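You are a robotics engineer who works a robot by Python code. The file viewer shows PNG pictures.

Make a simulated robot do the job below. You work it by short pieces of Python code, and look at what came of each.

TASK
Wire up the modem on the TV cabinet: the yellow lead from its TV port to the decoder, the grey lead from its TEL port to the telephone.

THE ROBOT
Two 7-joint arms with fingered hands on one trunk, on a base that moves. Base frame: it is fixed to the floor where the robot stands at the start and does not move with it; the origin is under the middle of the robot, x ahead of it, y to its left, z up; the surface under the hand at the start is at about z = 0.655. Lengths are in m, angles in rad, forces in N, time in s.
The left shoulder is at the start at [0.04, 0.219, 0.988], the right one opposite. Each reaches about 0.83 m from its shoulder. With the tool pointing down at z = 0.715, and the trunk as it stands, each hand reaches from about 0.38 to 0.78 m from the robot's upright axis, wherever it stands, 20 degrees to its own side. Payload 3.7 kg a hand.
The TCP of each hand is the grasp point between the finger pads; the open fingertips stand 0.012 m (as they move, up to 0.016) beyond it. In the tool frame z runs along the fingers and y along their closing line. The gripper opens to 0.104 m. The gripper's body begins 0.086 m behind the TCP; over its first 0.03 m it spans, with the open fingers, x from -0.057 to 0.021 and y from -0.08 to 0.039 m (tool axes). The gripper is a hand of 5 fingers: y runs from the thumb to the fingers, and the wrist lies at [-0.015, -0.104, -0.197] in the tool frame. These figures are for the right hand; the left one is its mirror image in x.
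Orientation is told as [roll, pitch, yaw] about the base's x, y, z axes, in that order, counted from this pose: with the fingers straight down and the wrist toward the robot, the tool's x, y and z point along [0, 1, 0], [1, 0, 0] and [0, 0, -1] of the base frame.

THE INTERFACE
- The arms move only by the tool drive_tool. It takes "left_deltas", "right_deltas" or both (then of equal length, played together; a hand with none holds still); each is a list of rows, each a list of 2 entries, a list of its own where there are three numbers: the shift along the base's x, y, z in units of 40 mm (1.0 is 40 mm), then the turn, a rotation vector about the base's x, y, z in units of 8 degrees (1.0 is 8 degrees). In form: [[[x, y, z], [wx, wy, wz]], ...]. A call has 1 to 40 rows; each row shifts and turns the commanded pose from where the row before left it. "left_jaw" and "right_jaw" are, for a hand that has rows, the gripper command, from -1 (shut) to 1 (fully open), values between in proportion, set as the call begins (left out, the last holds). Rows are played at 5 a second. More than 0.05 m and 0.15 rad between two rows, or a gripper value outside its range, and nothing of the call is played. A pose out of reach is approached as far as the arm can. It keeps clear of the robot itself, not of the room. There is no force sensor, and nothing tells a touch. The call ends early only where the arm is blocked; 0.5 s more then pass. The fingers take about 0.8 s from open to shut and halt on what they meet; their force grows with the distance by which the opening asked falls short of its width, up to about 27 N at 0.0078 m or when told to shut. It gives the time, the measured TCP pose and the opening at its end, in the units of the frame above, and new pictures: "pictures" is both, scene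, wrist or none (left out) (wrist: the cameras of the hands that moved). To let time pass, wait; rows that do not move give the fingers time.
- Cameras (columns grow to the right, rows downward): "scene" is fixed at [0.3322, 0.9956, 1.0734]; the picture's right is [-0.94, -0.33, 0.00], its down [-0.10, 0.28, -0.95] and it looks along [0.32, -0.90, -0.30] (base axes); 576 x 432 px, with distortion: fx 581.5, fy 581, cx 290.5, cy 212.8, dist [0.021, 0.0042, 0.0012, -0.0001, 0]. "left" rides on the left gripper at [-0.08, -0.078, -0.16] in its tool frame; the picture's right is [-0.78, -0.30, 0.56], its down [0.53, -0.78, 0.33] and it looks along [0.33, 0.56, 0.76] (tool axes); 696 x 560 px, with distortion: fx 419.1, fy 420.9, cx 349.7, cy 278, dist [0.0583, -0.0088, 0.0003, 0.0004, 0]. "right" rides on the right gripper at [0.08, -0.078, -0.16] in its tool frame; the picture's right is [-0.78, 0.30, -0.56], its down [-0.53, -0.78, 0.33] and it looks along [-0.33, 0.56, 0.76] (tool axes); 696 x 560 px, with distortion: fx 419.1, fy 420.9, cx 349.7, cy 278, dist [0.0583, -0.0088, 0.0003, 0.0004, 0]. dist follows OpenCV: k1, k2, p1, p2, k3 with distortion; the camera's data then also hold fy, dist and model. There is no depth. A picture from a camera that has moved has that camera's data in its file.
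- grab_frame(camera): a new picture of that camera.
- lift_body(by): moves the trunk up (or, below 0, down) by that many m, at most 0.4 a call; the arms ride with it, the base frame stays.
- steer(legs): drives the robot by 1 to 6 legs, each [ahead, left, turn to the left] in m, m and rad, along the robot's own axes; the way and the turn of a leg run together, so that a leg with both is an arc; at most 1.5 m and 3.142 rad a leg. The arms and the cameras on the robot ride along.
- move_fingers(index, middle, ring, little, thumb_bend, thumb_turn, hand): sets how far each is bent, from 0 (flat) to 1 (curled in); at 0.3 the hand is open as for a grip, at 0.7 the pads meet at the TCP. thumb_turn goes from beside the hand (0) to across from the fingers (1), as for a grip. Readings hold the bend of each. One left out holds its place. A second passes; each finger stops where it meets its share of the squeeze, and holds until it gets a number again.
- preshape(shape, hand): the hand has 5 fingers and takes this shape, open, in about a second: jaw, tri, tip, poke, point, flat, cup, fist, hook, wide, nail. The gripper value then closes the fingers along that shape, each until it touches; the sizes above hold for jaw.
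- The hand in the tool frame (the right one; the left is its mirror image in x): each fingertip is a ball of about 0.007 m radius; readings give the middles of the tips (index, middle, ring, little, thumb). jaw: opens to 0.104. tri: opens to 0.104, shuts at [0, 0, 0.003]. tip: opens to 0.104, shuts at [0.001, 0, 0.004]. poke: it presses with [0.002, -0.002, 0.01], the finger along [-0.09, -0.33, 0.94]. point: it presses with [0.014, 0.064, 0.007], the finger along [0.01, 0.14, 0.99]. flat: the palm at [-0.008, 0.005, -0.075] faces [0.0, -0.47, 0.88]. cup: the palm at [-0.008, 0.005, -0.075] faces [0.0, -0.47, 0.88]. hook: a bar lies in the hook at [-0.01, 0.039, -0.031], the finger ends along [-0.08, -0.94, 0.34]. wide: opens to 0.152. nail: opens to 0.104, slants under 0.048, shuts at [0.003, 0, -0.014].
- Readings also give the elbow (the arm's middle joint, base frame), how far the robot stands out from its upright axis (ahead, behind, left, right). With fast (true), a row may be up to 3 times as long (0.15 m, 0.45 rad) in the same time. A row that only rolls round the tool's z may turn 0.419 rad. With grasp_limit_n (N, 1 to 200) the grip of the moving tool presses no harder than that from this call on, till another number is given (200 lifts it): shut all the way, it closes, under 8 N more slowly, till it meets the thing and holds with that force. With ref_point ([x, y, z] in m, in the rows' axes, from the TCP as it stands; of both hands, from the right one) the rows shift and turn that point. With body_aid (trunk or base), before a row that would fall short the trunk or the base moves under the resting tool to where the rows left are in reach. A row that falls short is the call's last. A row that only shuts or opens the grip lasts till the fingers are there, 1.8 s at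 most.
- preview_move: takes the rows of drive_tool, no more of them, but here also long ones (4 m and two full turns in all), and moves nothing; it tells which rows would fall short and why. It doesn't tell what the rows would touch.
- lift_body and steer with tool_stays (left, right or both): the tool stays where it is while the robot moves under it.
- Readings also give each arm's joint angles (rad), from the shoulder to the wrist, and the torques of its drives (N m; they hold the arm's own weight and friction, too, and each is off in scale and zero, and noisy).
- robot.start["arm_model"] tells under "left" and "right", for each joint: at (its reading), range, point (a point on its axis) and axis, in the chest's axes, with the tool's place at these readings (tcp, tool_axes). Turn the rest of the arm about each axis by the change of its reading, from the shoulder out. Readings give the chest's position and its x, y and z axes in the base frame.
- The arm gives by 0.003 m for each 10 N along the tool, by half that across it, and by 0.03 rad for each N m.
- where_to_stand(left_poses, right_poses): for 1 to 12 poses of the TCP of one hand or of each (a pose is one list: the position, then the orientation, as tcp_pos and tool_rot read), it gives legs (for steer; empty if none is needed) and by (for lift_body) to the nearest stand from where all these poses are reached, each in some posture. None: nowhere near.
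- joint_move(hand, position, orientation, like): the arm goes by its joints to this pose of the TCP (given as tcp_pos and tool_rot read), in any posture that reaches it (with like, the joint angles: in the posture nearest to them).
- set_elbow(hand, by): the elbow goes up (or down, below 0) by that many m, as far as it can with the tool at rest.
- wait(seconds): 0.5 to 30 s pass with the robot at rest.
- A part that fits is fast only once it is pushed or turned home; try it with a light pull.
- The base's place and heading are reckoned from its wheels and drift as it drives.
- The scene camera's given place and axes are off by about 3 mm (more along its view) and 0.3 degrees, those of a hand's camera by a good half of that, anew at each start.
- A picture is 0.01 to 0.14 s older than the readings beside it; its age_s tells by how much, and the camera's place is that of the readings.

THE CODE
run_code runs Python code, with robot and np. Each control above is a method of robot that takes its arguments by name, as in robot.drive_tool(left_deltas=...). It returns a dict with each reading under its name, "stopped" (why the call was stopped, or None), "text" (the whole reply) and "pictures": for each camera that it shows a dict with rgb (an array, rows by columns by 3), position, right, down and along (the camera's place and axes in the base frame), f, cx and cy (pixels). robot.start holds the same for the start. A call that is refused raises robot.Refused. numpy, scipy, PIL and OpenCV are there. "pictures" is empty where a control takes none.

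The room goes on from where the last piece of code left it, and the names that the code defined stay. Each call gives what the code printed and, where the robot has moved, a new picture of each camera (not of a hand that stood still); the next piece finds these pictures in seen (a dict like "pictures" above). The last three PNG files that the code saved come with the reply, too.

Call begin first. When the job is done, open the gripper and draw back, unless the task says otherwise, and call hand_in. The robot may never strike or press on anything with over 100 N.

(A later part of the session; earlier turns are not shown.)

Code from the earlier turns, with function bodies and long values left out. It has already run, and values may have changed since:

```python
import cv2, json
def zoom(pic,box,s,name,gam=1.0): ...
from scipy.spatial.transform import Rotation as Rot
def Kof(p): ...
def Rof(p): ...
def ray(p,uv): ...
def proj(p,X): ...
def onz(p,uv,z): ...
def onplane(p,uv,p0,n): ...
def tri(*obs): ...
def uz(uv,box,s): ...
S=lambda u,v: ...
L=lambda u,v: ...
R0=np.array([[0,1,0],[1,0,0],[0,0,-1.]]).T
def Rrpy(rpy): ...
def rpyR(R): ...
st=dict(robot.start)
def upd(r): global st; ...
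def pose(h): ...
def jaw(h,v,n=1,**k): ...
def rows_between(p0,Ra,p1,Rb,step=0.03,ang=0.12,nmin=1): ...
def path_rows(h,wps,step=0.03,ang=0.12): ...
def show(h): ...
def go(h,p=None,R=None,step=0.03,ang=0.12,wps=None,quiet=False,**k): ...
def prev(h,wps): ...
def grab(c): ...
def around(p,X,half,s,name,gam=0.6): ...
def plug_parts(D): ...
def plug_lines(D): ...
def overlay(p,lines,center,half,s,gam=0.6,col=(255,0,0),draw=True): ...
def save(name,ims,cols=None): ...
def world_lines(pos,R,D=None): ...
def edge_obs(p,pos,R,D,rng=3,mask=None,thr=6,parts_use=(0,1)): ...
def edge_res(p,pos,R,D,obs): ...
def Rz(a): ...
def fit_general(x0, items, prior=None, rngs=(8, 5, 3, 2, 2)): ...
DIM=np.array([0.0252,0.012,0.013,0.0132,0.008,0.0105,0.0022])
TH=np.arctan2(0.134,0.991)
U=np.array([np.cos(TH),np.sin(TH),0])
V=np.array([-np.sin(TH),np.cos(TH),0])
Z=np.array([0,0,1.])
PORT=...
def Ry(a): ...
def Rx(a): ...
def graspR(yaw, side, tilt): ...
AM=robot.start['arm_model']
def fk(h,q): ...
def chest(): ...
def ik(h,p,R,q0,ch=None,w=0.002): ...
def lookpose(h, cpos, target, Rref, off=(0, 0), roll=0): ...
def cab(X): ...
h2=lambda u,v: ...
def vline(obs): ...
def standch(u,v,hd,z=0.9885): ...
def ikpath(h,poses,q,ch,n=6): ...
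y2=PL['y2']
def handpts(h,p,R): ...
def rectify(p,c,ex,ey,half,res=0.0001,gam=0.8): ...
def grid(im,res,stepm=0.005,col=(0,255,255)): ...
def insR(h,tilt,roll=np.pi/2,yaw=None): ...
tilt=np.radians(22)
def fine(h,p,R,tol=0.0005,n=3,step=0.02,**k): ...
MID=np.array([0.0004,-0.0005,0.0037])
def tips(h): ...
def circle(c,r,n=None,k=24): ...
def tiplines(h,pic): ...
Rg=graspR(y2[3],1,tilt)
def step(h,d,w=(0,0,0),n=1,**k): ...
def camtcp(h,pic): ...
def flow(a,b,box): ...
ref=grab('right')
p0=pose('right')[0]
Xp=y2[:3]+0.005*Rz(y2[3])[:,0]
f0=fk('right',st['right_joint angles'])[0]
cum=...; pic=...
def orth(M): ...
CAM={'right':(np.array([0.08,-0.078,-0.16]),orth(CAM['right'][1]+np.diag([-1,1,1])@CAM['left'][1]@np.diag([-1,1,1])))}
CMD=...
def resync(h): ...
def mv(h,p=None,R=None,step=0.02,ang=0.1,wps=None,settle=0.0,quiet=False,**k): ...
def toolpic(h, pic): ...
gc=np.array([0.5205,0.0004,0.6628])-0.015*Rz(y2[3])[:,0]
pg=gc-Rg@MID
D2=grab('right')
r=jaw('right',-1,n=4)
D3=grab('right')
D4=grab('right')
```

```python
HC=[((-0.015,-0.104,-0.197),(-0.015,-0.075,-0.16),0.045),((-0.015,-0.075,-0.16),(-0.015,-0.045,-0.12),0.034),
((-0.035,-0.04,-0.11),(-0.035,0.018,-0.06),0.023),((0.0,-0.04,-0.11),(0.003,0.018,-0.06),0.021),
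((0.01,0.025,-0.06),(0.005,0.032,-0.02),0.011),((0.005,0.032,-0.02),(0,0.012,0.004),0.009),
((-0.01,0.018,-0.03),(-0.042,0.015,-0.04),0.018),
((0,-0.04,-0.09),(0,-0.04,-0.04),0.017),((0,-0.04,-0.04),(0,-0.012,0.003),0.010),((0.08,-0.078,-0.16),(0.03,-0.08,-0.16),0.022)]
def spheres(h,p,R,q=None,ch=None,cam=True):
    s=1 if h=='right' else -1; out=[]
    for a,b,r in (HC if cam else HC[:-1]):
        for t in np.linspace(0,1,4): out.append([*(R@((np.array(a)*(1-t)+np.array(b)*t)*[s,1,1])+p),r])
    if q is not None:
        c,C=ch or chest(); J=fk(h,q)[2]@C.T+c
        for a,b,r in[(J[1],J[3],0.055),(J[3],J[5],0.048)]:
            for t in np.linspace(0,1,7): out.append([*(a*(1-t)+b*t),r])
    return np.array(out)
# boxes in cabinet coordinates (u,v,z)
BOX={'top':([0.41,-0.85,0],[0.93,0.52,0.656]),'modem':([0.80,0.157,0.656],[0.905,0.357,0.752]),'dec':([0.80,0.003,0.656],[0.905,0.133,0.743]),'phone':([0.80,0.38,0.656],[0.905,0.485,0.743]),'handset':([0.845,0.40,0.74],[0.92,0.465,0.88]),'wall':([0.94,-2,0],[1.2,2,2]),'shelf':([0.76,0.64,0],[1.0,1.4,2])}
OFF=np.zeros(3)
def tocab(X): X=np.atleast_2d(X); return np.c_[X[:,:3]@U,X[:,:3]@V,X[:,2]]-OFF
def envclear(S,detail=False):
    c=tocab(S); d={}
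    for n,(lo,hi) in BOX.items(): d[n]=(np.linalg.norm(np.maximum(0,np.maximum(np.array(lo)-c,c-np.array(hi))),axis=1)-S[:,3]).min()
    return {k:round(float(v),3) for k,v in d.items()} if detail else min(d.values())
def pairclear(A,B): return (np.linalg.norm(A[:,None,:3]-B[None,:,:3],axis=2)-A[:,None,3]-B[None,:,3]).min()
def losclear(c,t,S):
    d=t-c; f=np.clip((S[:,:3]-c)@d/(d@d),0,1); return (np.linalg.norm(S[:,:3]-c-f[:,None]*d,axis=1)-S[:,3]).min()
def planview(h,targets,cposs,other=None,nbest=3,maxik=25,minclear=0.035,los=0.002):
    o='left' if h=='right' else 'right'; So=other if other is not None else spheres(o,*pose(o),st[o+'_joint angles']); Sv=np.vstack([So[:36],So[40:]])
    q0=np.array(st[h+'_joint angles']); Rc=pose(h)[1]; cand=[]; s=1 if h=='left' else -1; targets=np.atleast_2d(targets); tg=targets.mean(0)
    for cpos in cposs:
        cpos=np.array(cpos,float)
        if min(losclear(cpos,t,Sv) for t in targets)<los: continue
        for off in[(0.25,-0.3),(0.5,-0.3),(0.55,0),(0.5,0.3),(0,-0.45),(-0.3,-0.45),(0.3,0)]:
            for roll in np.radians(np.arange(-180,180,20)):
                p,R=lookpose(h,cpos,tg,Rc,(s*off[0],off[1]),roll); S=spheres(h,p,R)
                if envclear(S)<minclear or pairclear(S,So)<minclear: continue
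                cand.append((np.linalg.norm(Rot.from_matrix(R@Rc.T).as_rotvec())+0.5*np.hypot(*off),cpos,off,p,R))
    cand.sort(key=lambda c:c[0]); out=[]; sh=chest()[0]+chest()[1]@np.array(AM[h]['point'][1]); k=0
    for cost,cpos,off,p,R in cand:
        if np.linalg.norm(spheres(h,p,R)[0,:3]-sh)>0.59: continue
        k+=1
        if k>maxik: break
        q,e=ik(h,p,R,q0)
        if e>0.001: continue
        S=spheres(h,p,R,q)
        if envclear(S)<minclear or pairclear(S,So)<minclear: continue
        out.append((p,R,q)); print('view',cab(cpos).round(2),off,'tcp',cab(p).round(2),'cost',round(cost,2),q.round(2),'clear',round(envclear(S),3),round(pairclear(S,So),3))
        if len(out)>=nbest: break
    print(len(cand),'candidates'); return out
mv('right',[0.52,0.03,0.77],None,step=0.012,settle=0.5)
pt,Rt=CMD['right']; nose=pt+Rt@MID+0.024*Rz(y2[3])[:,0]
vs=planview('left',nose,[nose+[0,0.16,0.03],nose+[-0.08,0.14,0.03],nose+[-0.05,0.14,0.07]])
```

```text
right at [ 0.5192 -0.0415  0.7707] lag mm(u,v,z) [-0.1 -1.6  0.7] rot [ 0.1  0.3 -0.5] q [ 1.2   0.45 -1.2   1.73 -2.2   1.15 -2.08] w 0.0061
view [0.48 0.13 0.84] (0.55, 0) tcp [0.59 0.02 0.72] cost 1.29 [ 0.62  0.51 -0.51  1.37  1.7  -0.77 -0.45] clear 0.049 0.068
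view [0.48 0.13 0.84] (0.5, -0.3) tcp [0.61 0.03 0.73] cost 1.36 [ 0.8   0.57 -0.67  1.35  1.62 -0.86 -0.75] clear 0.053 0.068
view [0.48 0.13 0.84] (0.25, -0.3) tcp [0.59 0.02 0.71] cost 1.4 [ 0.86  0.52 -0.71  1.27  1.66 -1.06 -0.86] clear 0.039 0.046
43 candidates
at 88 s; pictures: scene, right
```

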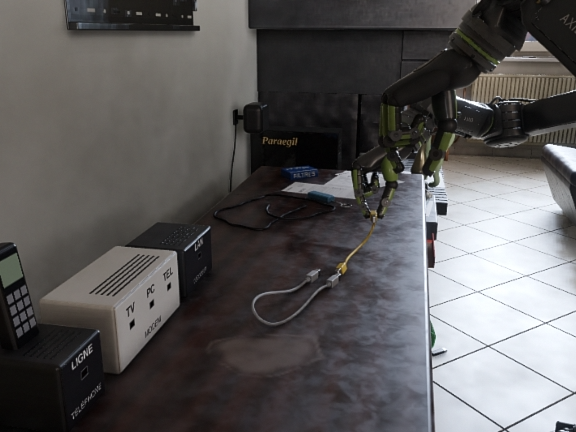

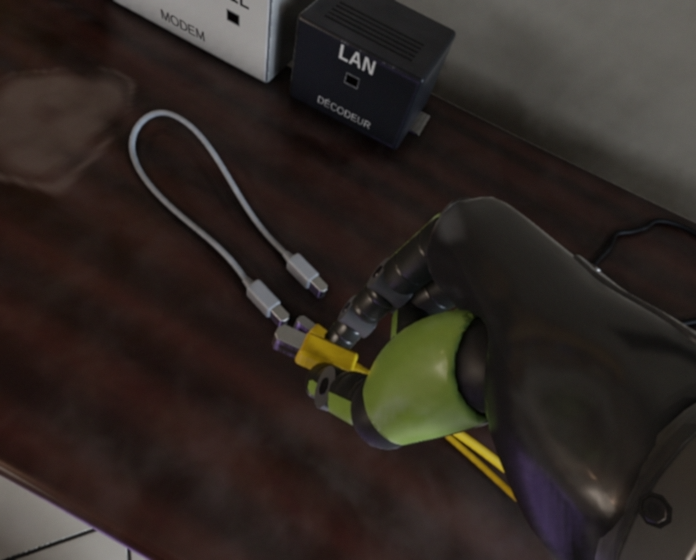

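```python
def checkpath(h,wps,n=8,verbose=True):
    o='left' if h=='right' else 'right'; So=spheres(o,*pose(o),st[o+'_joint angles'])
    a,A=CMD[h]; q=np.array(st[h+'_joint angles']); me=1;mo=1;mi=0
    for p1,R1 in wps:
        p1=a if p1 is None else np.array(p1,float); R1=A if R1 is None else R1
        w=Rot.from_matrix(R1@A.T).as_rotvec()
        for t in np.arange(1,n+1)/n:
            p=a+(p1-a)*t;R=Rot.from_rotvec(w*t).as_matrix()@A; q,e=ik(h,p,R,q); S=spheres(h,p,R,q)
            me=min(me,envclear(S));mo=min(mo,pairclear(S,So));mi=max(mi,e)
        a,A=p1,R1
    t=prev(h,wps).split('\n')[0]
    if verbose: print('path env %.3f other %.3f ik %.4f'%(me,mo,mi),q.round(2),t[:330])
    return t.startswith('every'),me,mo
p,R,q=vs[0]
wps=[(p+[-0.02,0.08,0.08],R),(p,R)]
ok,me,mo=checkpath('left',wps)
if ok and me>0.03 and mo>0.03:
    mv('left',wps=wps,step=0.03,settle=0.5)
    E1=grab('left'); save('a.png',overlay(E1,[],nose,(70,60),8))
```

```text
path env 0.049 other 0.068 ik 0.0000 [ 0.73  0.64 -0.77  1.37  1.94 -0.61 -0.51] every row is in reach
left at [0.5947 0.0155 0.7231] lag mm(u,v,z) [ 0.2 -1.3  0.1] rot [ 0.3 -0.1 -0. ] q [ 0.74  0.65 -0.8   1.38  1.97 -0.59 -0.53] w 0.0201
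at 92 s; pictures: scene, left, a.png
```

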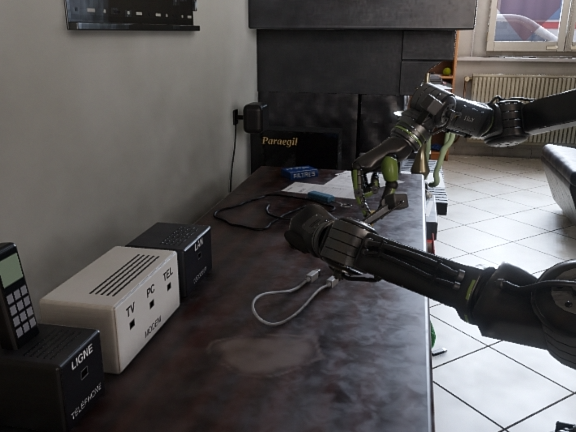

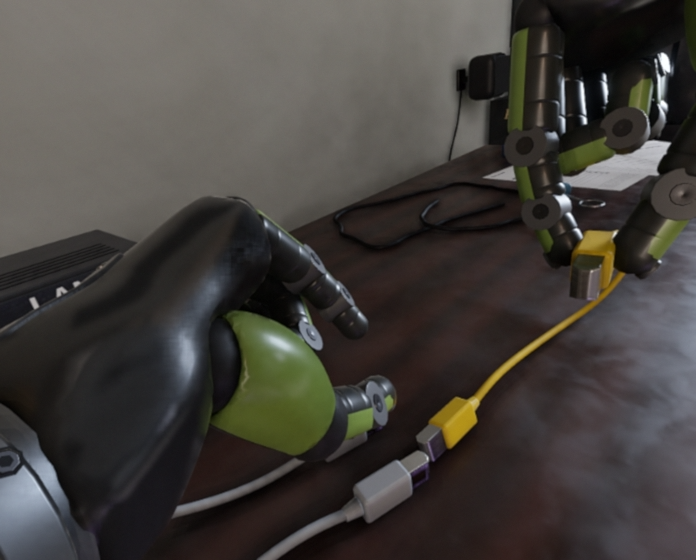

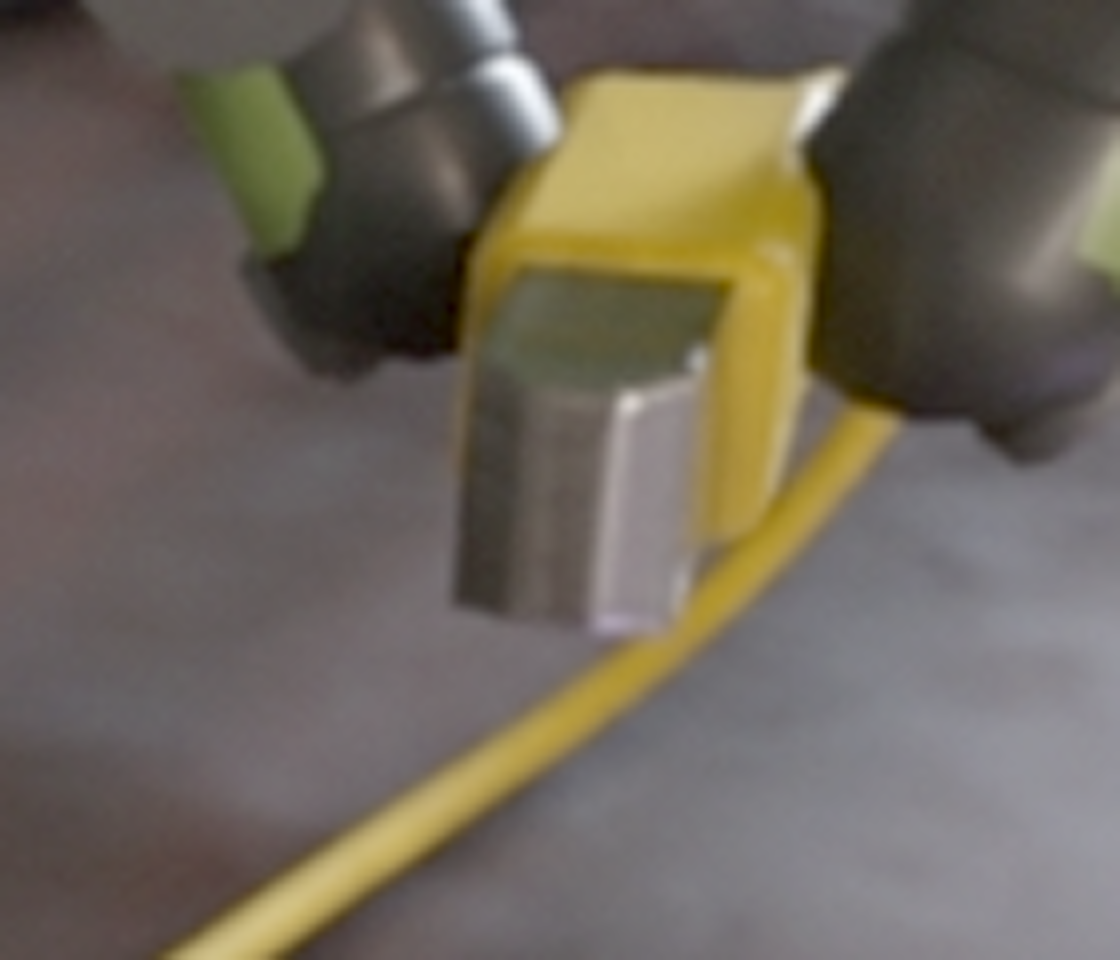

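```python
bx=overlay.box; E2=grab('right')
def zp(u,v,box=None,s=None): 
    box=box or overlay.box; s=s or overlay.s
    return np.array([(u+.5)/s-.5+box[0],(v+.5)/s-.5+box[1]])
def keypts(D):
    L_,W,H,l,w,h,c=D
    return {'tipTL':(l,w/2-c,h/2),'tipBL':(l,w/2-c,-h/2),'chTL':(l-c,w/2,h/2),'chBL':(l-c,w/2,-h/2),'chTR':(l-c,-w/2,h/2),'chBR':(l-c,-w/2,-h/2),'rootTL':(0,w/2,h/2),'rootTR':(0,-w/2,h/2),'tipTR':(l,-w/2+c,h/2),'tipBR':(l,-w/2+c,-h/2)}
o1={'tipTL':(625,400),'tipBL':(598,636),'chTL':(703,368),'chBL':(682,612),'chTR':(478,365),'chBR':(452,602),'rootTL':(733,283),'rootTR':(515,268),'tipTR':(532,392),'tipBR':(510,622)}
o1={k:zp(*v,bx,8) for k,v in o1.items()}
def P6(x,Rb): return x[:3],Rot.from_rotvec(x[3:6]).as_matrix()@Rb
Rb=Rz(y2[3]); xb=np.r_[nose-0.009*Rb[:,0],0,0,0,DIM]
mask_hand=lambda q:(q[0]>303 and q[1]>360) or q[0]>330
def pr(x):
    pos,R=P6(x,Rb); kp=keypts(x[6:])
    r=[(proj(E1,R@np.array(kp[k])+pos)[0]-v)*2 for k,v in o1.items()]
    return np.r_[np.concatenate(r),(x[6:9]-DIM[:3])*3000,(x[9]-DIM[3])*2000]
x=fit_general(xb,lambda x:[(E2,*P6(x,Rb),x[6:],mask_hand)],prior=pr,rngs=(8,5,3,2))
print(x[:3],np.degrees(x[3:6]),x[6:]*1000,pr(x).round(1))
save('a.png',[overlay(e,world_lines(*P6(x,Rb),x[6:]),x[:3],(50,50),7) for e in(E1,E2)])
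```

```text
n [44] med 0.390847567003197
[0.5143 0.0457 0.7672] [ 0.7324  1.389  -1.043 ] [25.2001 10.855  12.9159 13.2312  7.8435 10.4382  2.3403] [-0.2  0.   0.  -0.6 -0.4  4.  -2.3  1.4 -0.6 -0.6  0.7 -3.3 -0.2  0.4  0.7 -0.2  0.1 -0.3 -0.2 -0.1  0.  -3.4 -0.3  0.1]
at 92 s; pictures: a.png
```

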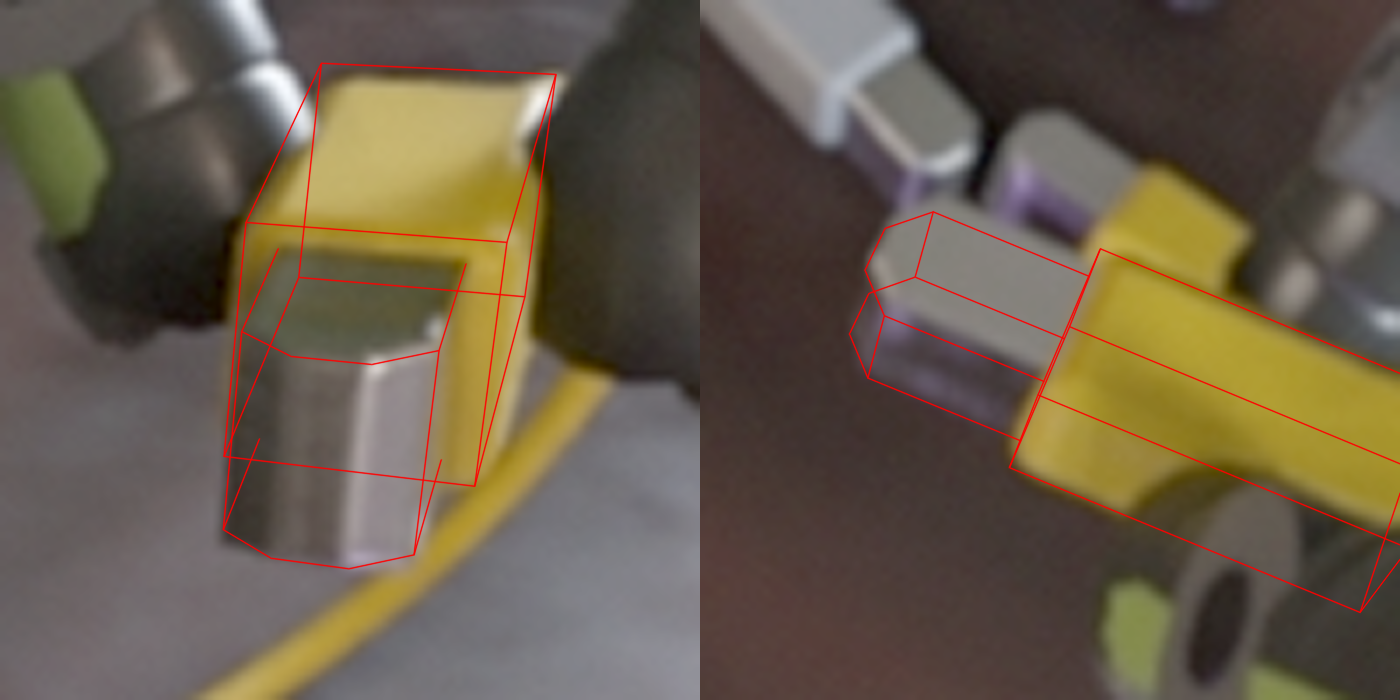

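```python
DIM=np.array([0.025,0.0112,0.0135,0.0132,0.0079,0.0112,0.0023])
def uvz(u,v,z): return U*u+V*v+Z*z
wps=[(CMD['left'][0]+[-0.03,0.10,0.08],None),([0.50,0.34,0.88],R0)]
ok,me,mo=checkpath('left',wps)
if ok: mv('left',wps=wps,step=0.03)
RR=insR('right',tilt)
wps=[([0.53,0.0,0.90],None),(uvz(0.60,-0.06,0.92),RR)]
ok,me,mo=checkpath('right',wps)
if ok and mo>0.03:
    mv('right',wps=wps,step=0.015,ang=0.07,settle=2)
    F1=grab('right');F2=grab('left');F3=grab('scene')
```

```text
path env 0.059 other 0.071 ik 0.0000 [ 1.26  1.18 -0.88  1.89  1.19 -1.46  0.61] every row is in reach
left at [0.542  0.2709 0.8801] lag mm(u,v,z) [0.9 1.  0.1] rot [ 0.1 -0.1 -0.3] q [ 1.29  1.18 -0.92  1.89  1.2  -1.45  0.61] w 0.0201
path env 0.117 other 0.210 ik 0.0000 [ 1.21  0.38 -0.8   1.34 -1.59  1.28 -0.57] every row is in reach
right at [ 0.6007 -0.0581  0.9181] lag mm(u,v,z) [ 0.7  1.9 -1.9] rot [-0.   0.6 -0.3] q [ 1.2   0.36 -0.77  1.34 -1.62  1.3  -0.56] w 0.0058
at 107 s; pictures: scene, right, left
```

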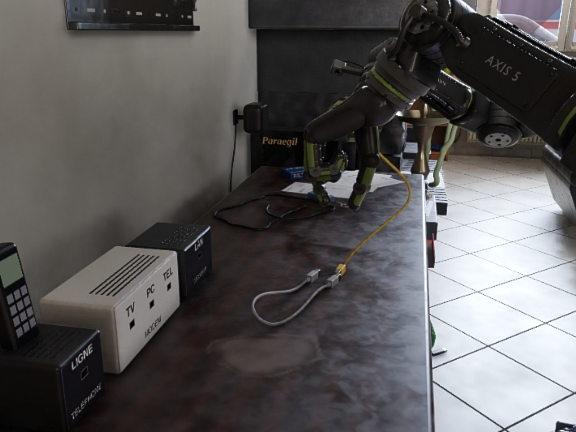

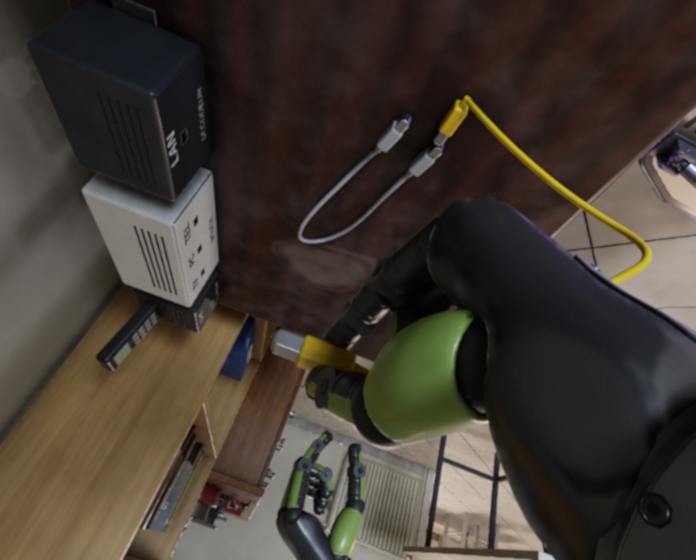

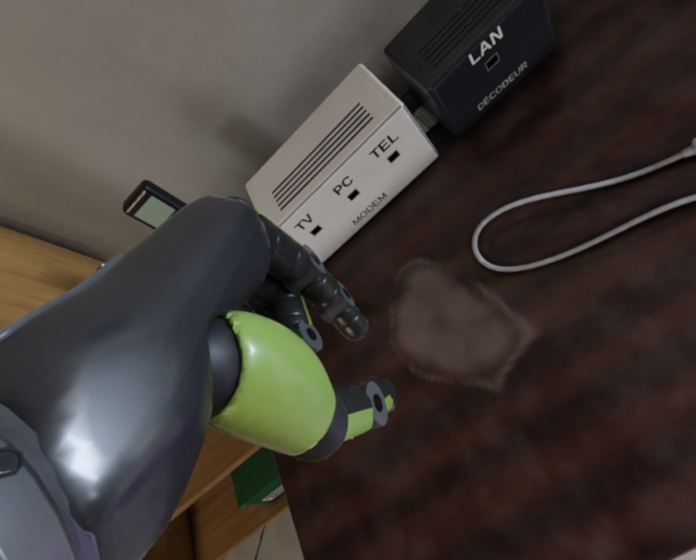

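```python
def drive_to(u,v,hd,stays=None):
    x,y,h=st['robot x, y, heading']; t=uvz(u,v,0)[:2]+OFFW[:2]; d=Rz(-h)[:2,:2]@(t-[x,y]); legs=[]
    if np.linalg.norm(d)>0.005: legs.append([float(d[0]),float(d[1]),0.0])
    a=TH+np.radians(hd)-h
    if abs(a)>0.01: legs.append([0.0,0.0,float(a)])
    k={'tool_stays':stays} if stays else {}
    r=upd(robot.steer(legs=legs,**k)); upd(robot.wait(seconds=0.5))
    for hh in('left','right'): resync(hh); show(hh)
    print(st['robot x, y, heading'],cab([*st['robot x, y, heading'][:2],0]),st['chest position']); return r
OFFW=np.zeros(3)
r=drive_to(0.10,0.30,10,'right')
```

```text
left pos [0.4789, 0.7512, 0.8813] rot [0.002, 0.001, 0.209] w 0.0201 q [1.309, 1.183, -0.935, 1.887, 1.21, -1.45, 0.616] elb [0.1243, 0.847, 0.9609]
right pos [0.6021, 0.0205, 0.9185] rot [-1.564, 1.559, 2.892] w 0.0062 q [0.517, 1.382, -0.197, 1.461, -0.937, 1.464, -1.084] elb [0.2562, -0.1856, 0.9411]
[0.0575, 0.3152, 0.209] [0.0992 0.3047 0.    ] [0.0613, 0.3141, 0.9855]
at 117 s; pictures: scene, right, left
```

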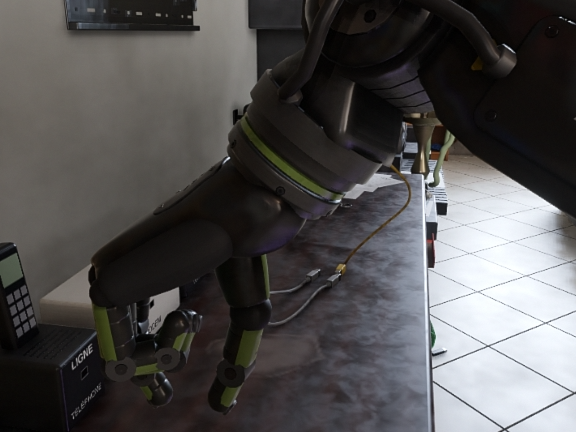

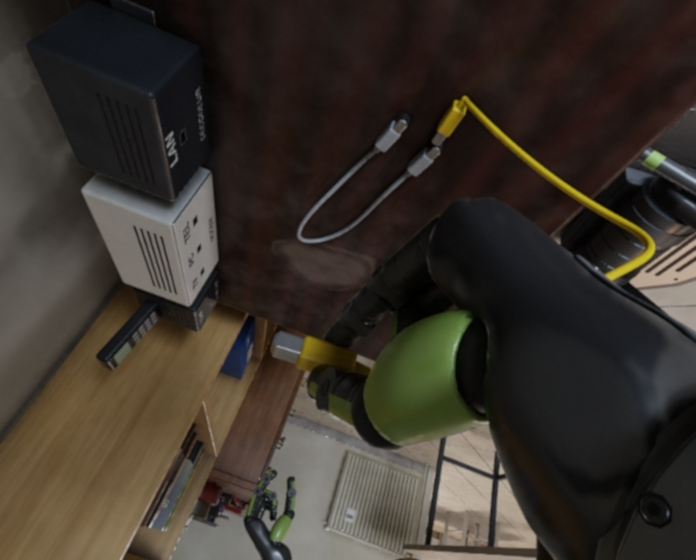

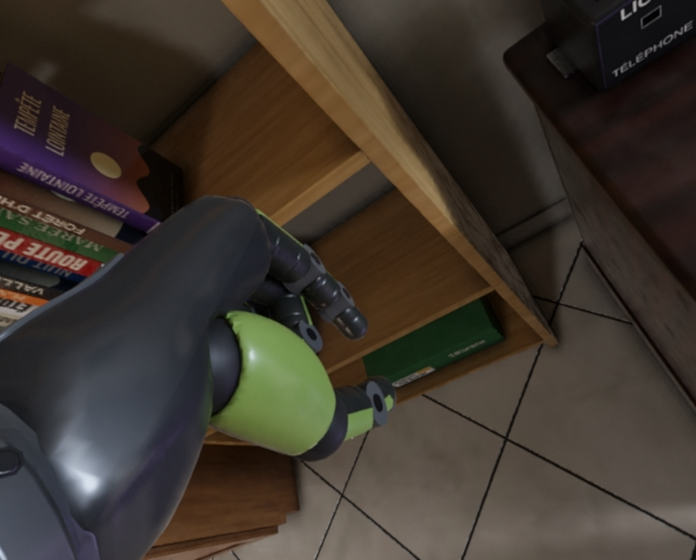

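```python
print(r['text'][:200], r['text'][-300:])
pI=PORT['TV']-0.015*U-0.002*Z-RR@MID
wR=[(uvz(0.66,0.10,0.92),RR),(pI-0.08*U+0.03*Z,RR),(pI,RR)]
checkpath('right',wR)
qI,e=ik('right',pI,RR,np.array([1.0,0.3,-0.7,1.0,-1.7,1.1,-0.9])); SI=spheres('right',pI,RR,qI); print(qI,e,envclear(SI,True))
SI2=np.vstack([spheres('right',pI-0.015*U,RR,qI)])
tg=[PORT['TV']-0.002*Z-0.002*U]
vs=planview('left',tg,[uvz(u,v,z) for u,v,z in[(0.66,0.36,0.86),(0.62,0.38,0.82),(0.70,0.37,0.88),(0.66,0.42,0.84),(0.6,0.40,0.86),(0.72,0.34,0.90)]],other=SI2,nbest=8)
```

```text
time_s: 116.1
left_tcp_pos: [0.4786, 0.7513, 0.8814]
left_tool_rot: [0.002, 0.001, 0.209]
left_width: 0.0201
left_shape: tip
left_bend: [0.62, 0.93, 0.95, 0.96, 0.62, 1.0]
left_fingertips: [[-0.0005,  62, -0.1856, 0.9411]
trunk travel left (down, up): [-0.223, 0.248]
robot x, y, heading: [0.0575, 0.3152, 0.209]
stands out: [0.544, 0.429, 0.58, 0.627]
chest position: [0.0613, 0.3141, 0.9854]
chest axes: [[0.9776, 0.2103, -0.0006], [-0.2103, 0.9776, 0.0006], [0.0007, -0.0004, 1.0]]
cut short: leg 2
path env 0.004 other 0.328 ik 0.0000 [ 0.95  0.29 -0.75  0.89 -1.66  0.98 -0.99] every row is in reach
[ 0.9377  0.2693 -0.7003  0.8896 -1.7102  1.0039 -0.9982] 7.039548035411443e-06 {'top': 0.009, 'modem': 0.004, 'dec': 0.021, 'phone': 0.054, 'handset': 0.094, 'wall': 0.119, 'shelf': 0.313}
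view [0.6  0.4  0.86] (0.5, -0.3) tcp [0.72 0.45 0.72] cost 0.64 [ 0.97  0.55 -1.07  1.58  0.45 -0.97  1.01] clear 0.042 0.118
view [0.6  0.4  0.86] (0.55, 0) tcp [0.73 0.43 0.72] cost 0.98 [ 0.74  0.46 -0.86  1.62  0.09 -0.89  1.42] clear 0.039 0.1
view [0.72 0.34 0.9 ] (0.5, -0.3) tcp [0.7  0.39 0.71] cost 1.02 [ 1.25  0.21 -1.17  1.13  0.89 -1.54  1.47] clear 0.039 0.066
view [0.6  0.4  0.86] (0.55, 0) tcp [0.78 0.42 0.8 ] cost 1.19 [ 1.11  0.49 -1.11  1.43  0.51 -0.57  0.35] clear 0.038 0.106
view [0.6  0.4  0.86] (0.5, 0.3) tcp [0.79 0.4  0.8 ] cost 1.23 [ 0.87  0.4  -0.82  1.4   0.47 -0.37  0.46] clear 0.039 0.085
view [0.72 0.34 0.9 ] (0.55, 0) tcp [0.72 0.38 0.71] cost 1.32 [ 1.17  0.16 -1.14  1.21  0.61 -1.58  1.95] clear 0.037 0.048
view [0.72 0.34 0.9 ] (0.5, -0.3) tcp [0.68 0.35 0.71] cost 1.36 [ 1.19  0.17 -1.12  1.2   0.88 -1.61  1.87] clear 0.035 0.04
view [0.6  0.4  0.86] (0.5, -0.3) tcp [0.79 0.43 0.81] cost 1.39 [ 1.3   0.47 -1.3   1.43  0.56 -0.79  0.11] clear 0.037 0.12
38 candidates
at 117 s; pictures: scene
```

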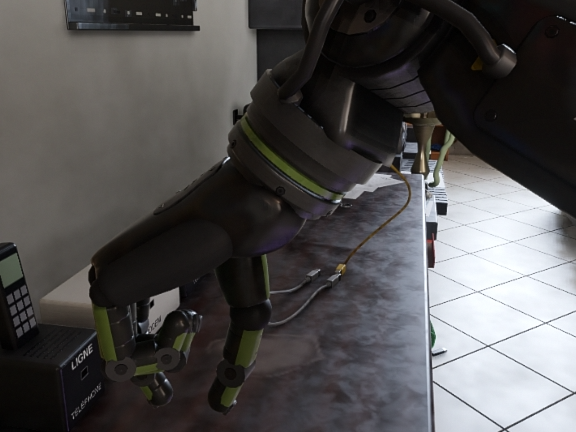

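```python
pL,RL,qL=vs[2]
wps=[(uvz(0.56,0.50,0.88),None),(pL+uvz(-0.04,0.02,0.08),RL),(pL,RL)]
ok,me,mo=checkpath('left',wps)
if ok and me>0.03:
    mv('left',wps=wps[:2],step=0.03,settle=0.5); G0=grab('left')
    mv('left',pL,RL,step=0.02,settle=0.5); G1=grab('left')
    save('a.png',[grid(rectify(c,PORT['TV'],-V,-Z,(0.02,0.02)),0.0001) for c in(G0,G1)])
```

```text
path env 0.039 other 0.328 ik 0.0000 [ 1.25  0.21 -1.18  1.13  0.89 -1.54  1.47] every row is in reach
left at [0.6561 0.4092 0.7896] lag mm(u,v,z) [-0.1  1.  -2.8] rot [ 0.4 -0.3 -0.1] q [ 1.31  0.34 -1.1   1.42  0.97 -1.75  1.56] w 0.0201
left at [0.6967 0.3911 0.7093] lag mm(u,v,z) [ 0.4  2.9 -3.1] rot [ 0.5 -0.3 -0.2] q [ 1.23  0.21 -1.16  1.14  0.86 -1.54  1.47] w 0.0201
at 124 s; pictures: scene, left, a.png
```

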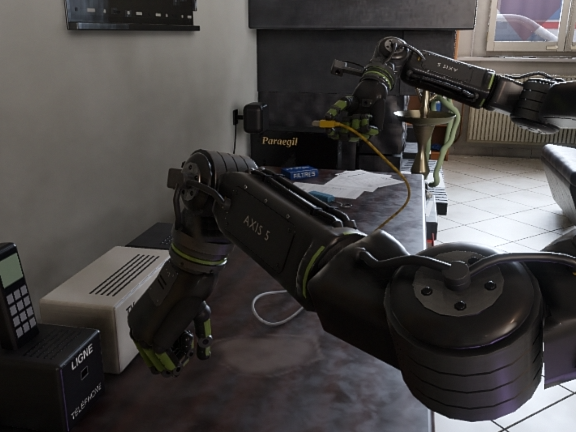

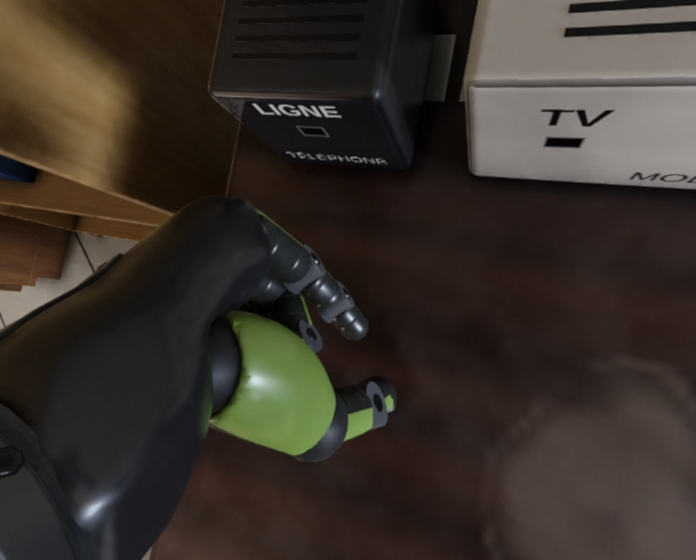

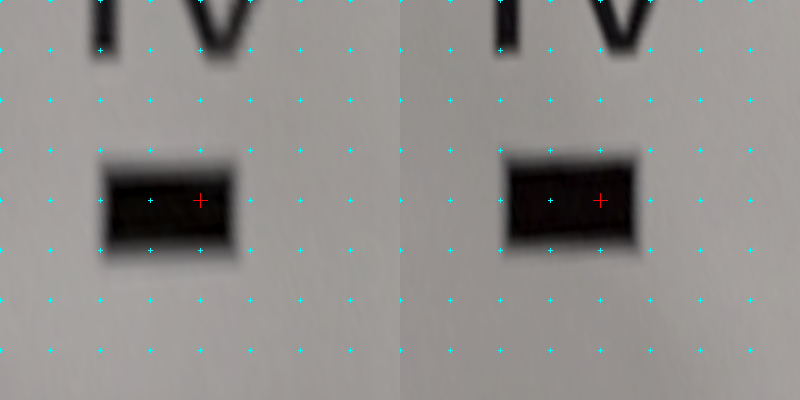

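```python
wps=[(uvz(0.61,-0.06,0.975),RR),(uvz(0.72,0.0,0.975),RR)]
ok,me,mo=checkpath('right',wps)
if ok:
    mv('right',wps=wps,step=0.012,settle=2)
```

```text
path env 0.184 other 0.313 ik 0.0000 [ 1.25  0.89 -0.5   1.03 -1.37  1.68 -0.97] every row is in reach
right at [0.7217 0.0005 0.9748] lag mm(u,v,z) [ 1.7  0.5 -0.2] rot [-0.1  0.2  0.1] q [ 1.25  0.9  -0.5   1.04 -1.37  1.69 -0.96] w 0.0054
at 130 s; pictures: scene, right
```

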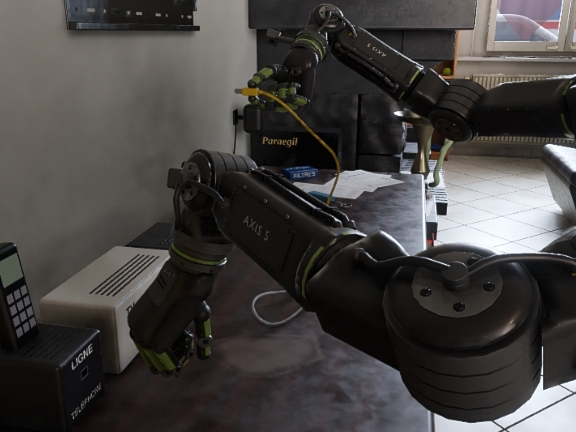

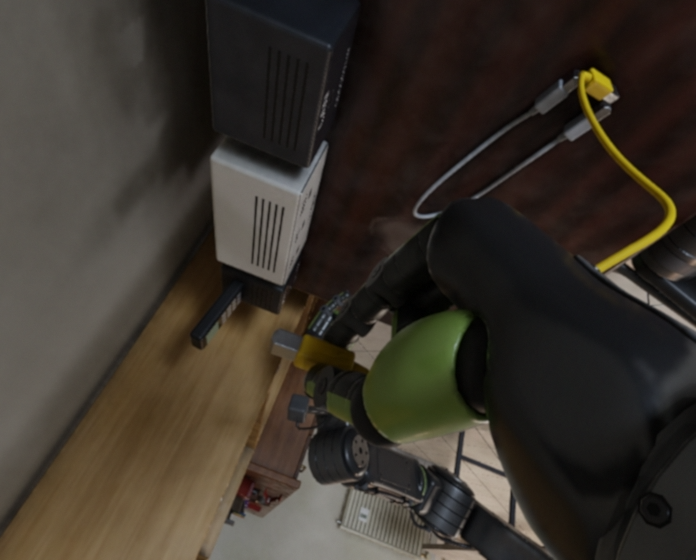

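```python
Rm=insR('right',tilt,roll=np.radians(35),yaw=TH+np.radians(55))
wps=[(uvz(0.72,0.02,1.01),RR),(uvz(0.75,0.08,1.0),Rm)]
ok,me,mo=checkpath('right',wps)
if ok:
    mv('right',wps=wps,step=0.012,ang=0.07,settle=2)
```

```text
path env 0.123 other 0.245 ik 0.0000 [ 1.83  0.41 -1.    0.48 -1.9   1.82 -2.16] every row is in reach
right at [0.7512 0.0812 1.0009] lag mm(u,v,z) [1.2 1.2 0.9] rot [-0.1 -0.1 -0.3] q [ 1.82  0.43 -1.01  0.51 -1.88  1.83 -2.14] w 0.0063
at 138 s; pictures: scene, right
```

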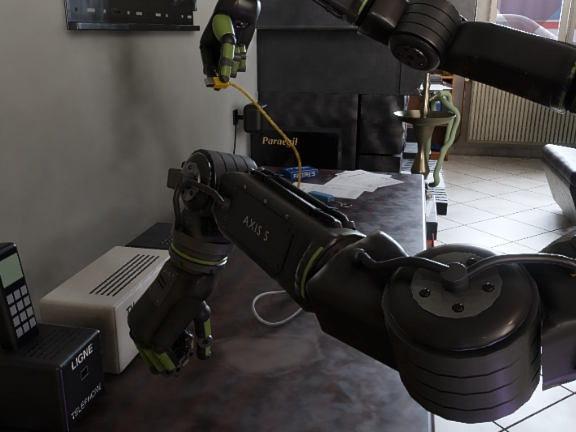

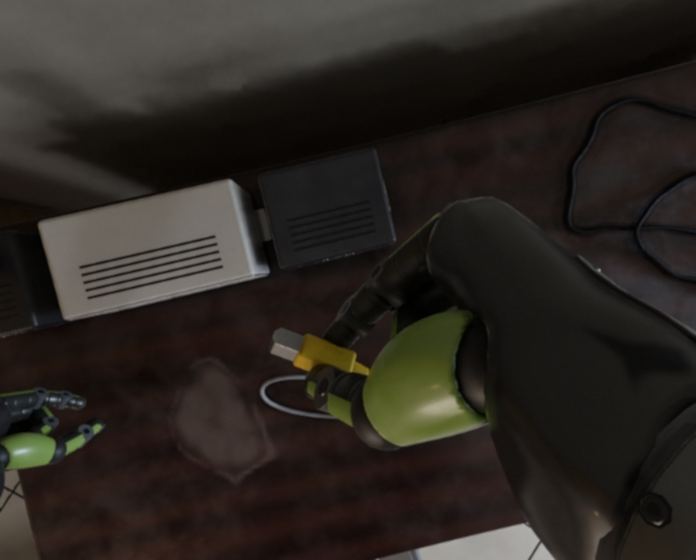

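```python
vw=planview('left',uvz(0.67,0.05,0.70),[uvz(u,v,z) for u,v,z in[(0.58,0.42,0.92),(0.5,0.40,0.92),(0.62,0.45,0.88)]],nbest=4,minclear=0.05)
p,R,q=vw[0]
wps=[(CMD['left'][0]+uvz(-0.03,0,0.06),None),(p,R)]
ok,me,mo=checkpath('left',wps)
if ok and me>0.03 and mo>0.04: mv('left',wps=wps,step=0.03,settle=0.5)
```

```text
view [0.5  0.4  0.92] (0.55, 0) tcp [0.54 0.31 0.75] cost 1.1 [ 0.59  0.55 -0.85  2.11  0.66 -1.07  1.86] clear 0.058 0.328
view [0.58 0.42 0.92] (0.55, 0) tcp [0.58 0.32 0.75] cost 1.11 [ 0.74  0.52 -0.82  1.82  1.09 -1.06  1.59] clear 0.057 0.328
view [0.5  0.4  0.92] (0.5, -0.3) tcp [0.51 0.31 0.75] cost 1.12 [ 0.7   0.64 -0.92  2.07  1.03 -1.03  1.56] clear 0.055 0.328
view [0.5  0.4  0.92] (0.55, 0) tcp [0.57 0.32 0.76] cost 1.17 [ 0.69  0.62 -0.93  2.02  0.7  -0.86  1.55] clear 0.069 0.328
340 candidates
path env 0.047 other 0.229 ik 0.0000 [ 0.64  0.58 -0.91  2.11  0.66 -1.04  1.91] every row is in reach
left at [0.5398 0.3104 0.7508] lag mm(u,v,z) [-0.3  3.1 -2.2] rot [-0.2  0.2  0.3] q [ 0.66  0.61 -0.93  2.12  0.67 -1.03  1.94] w 0.0201
at 142 s; pictures: scene, left
```

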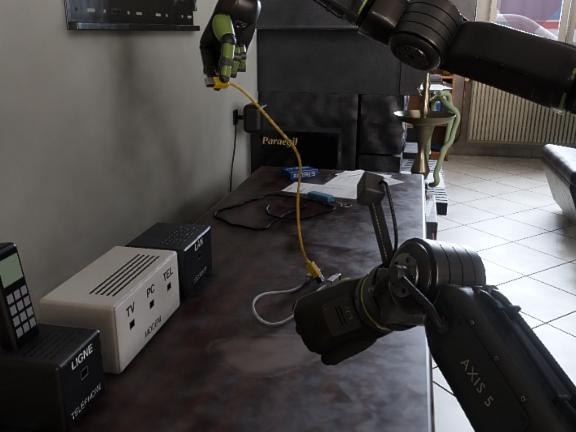

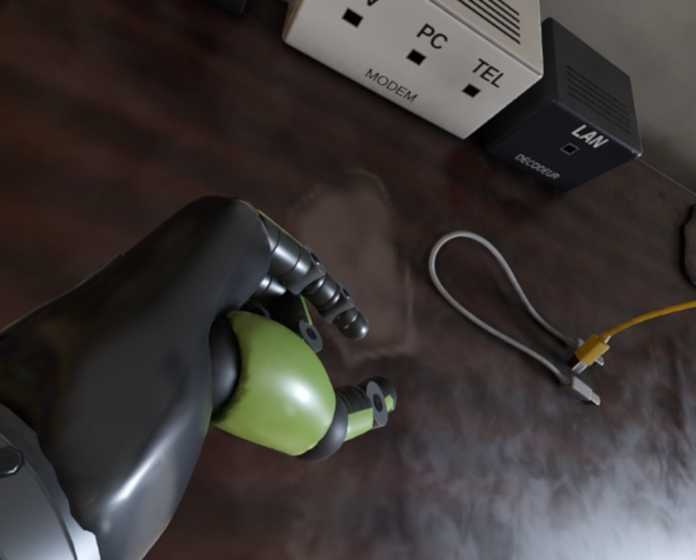

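```python
a,b=seen['scene'],seen['left']
X,e=tri((a,(313,270)),(b,(591,349))); print(cab(X),e)
print([ (cab(tri((a,u1),(b,u2))[0]),tri((a,u1),(b,u2))[1][0]) for u1,u2 in[((306,262),(606,335)),((321,279),(575,371)),((333,281),(580,389))]])
save('a.png',[overlay(a,[],X,(40,40),8),overlay(b,[],X,(40,40),8)])
```

```text
[0.6113 0.0338 0.6846] [0.0002 0.0002]
[(array([0.6248, 0.0254, 0.6946]), np.float64(9.820150694227045e-05)), (array([0.5952, 0.0338, 0.6682]), np.float64(0.0021263005859760683)), (array([0.5785, 0.0225, 0.6624]), np.float64(0.000696579666372725))]
at 142 s; pictures: a.png
```

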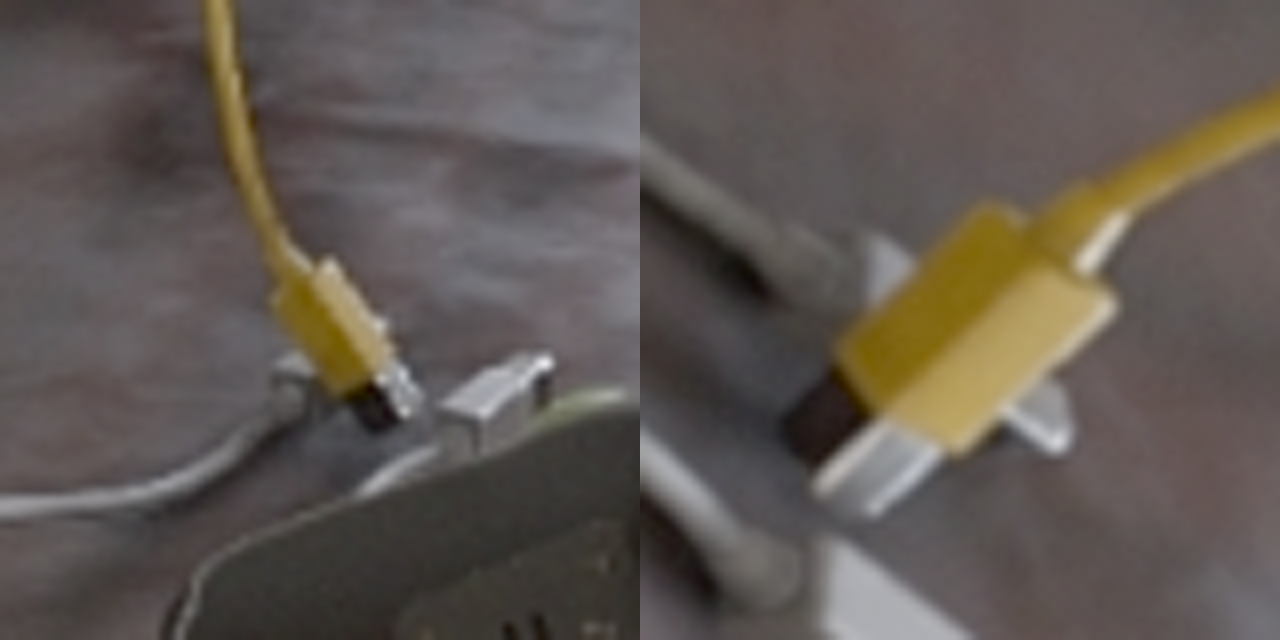

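```python
Rm2=insR('right',tilt,roll=np.radians(35),yaw=TH+np.radians(100))
wps=[(uvz(0.74,0.09,1.02),Rm),(uvz(0.745,0.11,1.015),Rm2)]
ok,me,mo=checkpath('right',wps)
if ok: mv('right',wps=wps,step=0.012,ang=0.06,settle=3)
Gl=grab('left'); save('a.png',Gl['rgb'])
```

```text
path env 0.117 other 0.315 ik 0.0444 [ 1.92  0.23 -1.18  0.15 -1.66  1.87 -2.98] right hand would fall short: row 2, 3 (row 2: the arm is stretched; short by 0.006 m and 0.244 rad; no clear posture reaches the last pose from here; it does with the base 0.1 m ahead and 0.0 to the left and the trunk moved by 0.15; it does with the tool turned by [0.035, -0.489, -0.157] rad about the base axes; with body_aid th
at 142 s; pictures: scene, a.png
```

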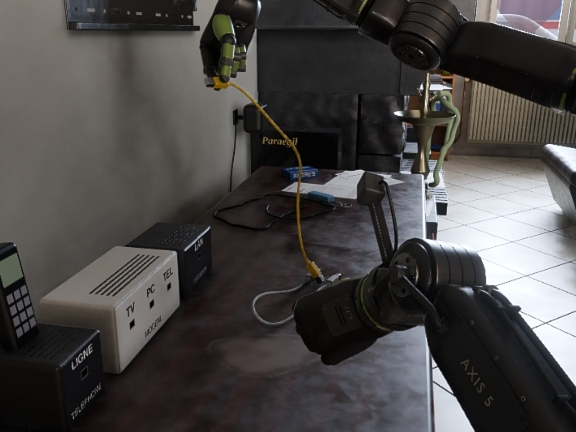

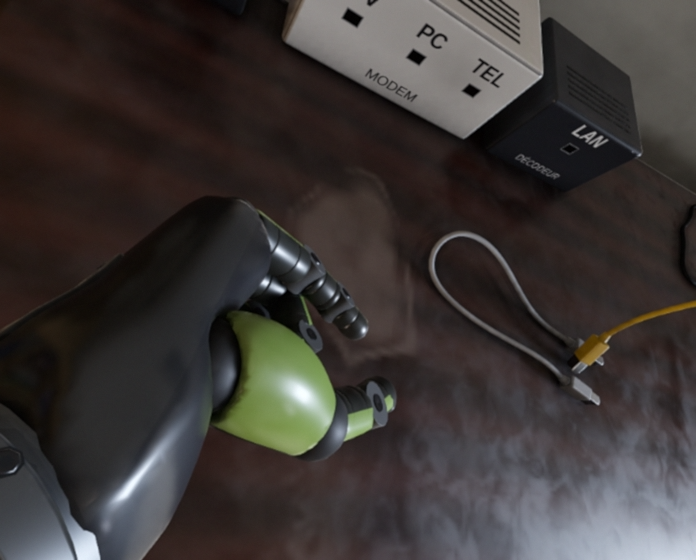

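```python
for roll,yaw,u in[(10,95,0.745),(0,95,0.745),(10,85,0.745),(0,85,0.745)]:
    Rm2=insR('right',tilt,roll=np.radians(roll),yaw=TH+np.radians(yaw))
    wps=[(uvz(0.74,0.09,1.015),Rm),(uvz(u,0.11,1.01),Rm2)]
    ok,me,mo=checkpath('right',wps)
    if ok: 
        mv('right',wps=wps,step=0.012,ang=0.06,settle=3); break
Gl=grab('left'); save('a.png',Gl['rgb'])
```

```text
path env 0.130 other 0.328 ik 0.0000 [ 1.72  0.54 -0.93  0.86 -1.8   1.63 -2.7 ] every row is in reach
right at [0.7466 0.1132 1.0106] lag mm(u,v,z) [1.6 3.2 0.6] rot [ 0.2 -0.1 -0.2] q [ 1.73  0.54 -0.94  0.87 -1.78  1.63 -2.68] w 0.006
at 149 s; pictures: scene, right, a.png
```

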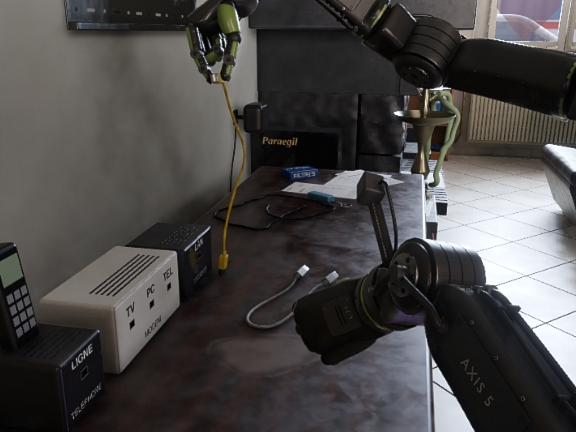

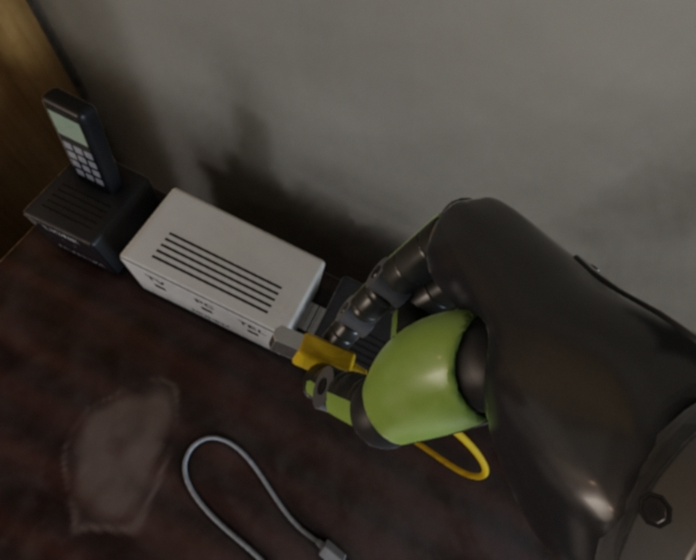

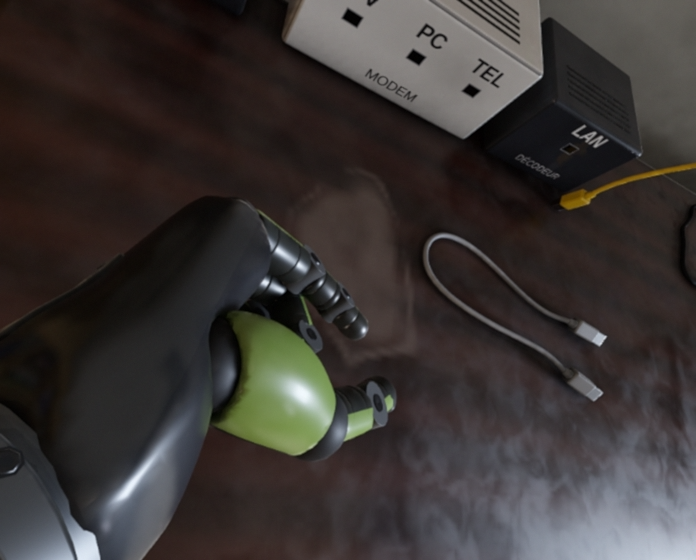

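```python
a=seen['scene']; print(cab(tri((a,(222,261)),(Gl,(577,199)))[0]))
wps=[(uvz(0.70,0.11,1.01),None),(uvz(0.70,0.13,0.985),None),(uvz(0.70,0.21,0.95),None),(uvz(0.70,0.25,0.89),None)]
ok,me,mo=checkpath('right',wps)
if ok and mo>0.05:
    mv('right',wps=wps[:1],step=0.01,settle=2)
    mv('right',wps=wps[1:],step=0.01,settle=1)
Gl=grab('left'); save('a.png',Gl['rgb'])
```

```text
[0.7756 0.0265 0.6837]
path env 0.148 other 0.179 ik 0.0000 [ 1.44  0.52 -1.02  1.4  -1.9   1.45 -2.22] every row is in reach
right at [0.7026 0.1127 1.0122] lag mm(u,v,z) [2.6 2.7 2.2] rot [ 0.2 -0.1 -0.2] q [ 1.65  0.67 -0.88  1.18 -1.76  1.7  -2.52] w 0.0058
right at [0.7019 0.2529 0.8907] lag mm(u,v,z) [1.9 2.9 0.7] rot [ 0.2 -0.1 -0.2] q [ 1.43  0.52 -1.    1.41 -1.91  1.46 -2.21] w 0.0058
at 160 s; pictures: scene, right, a.png
```

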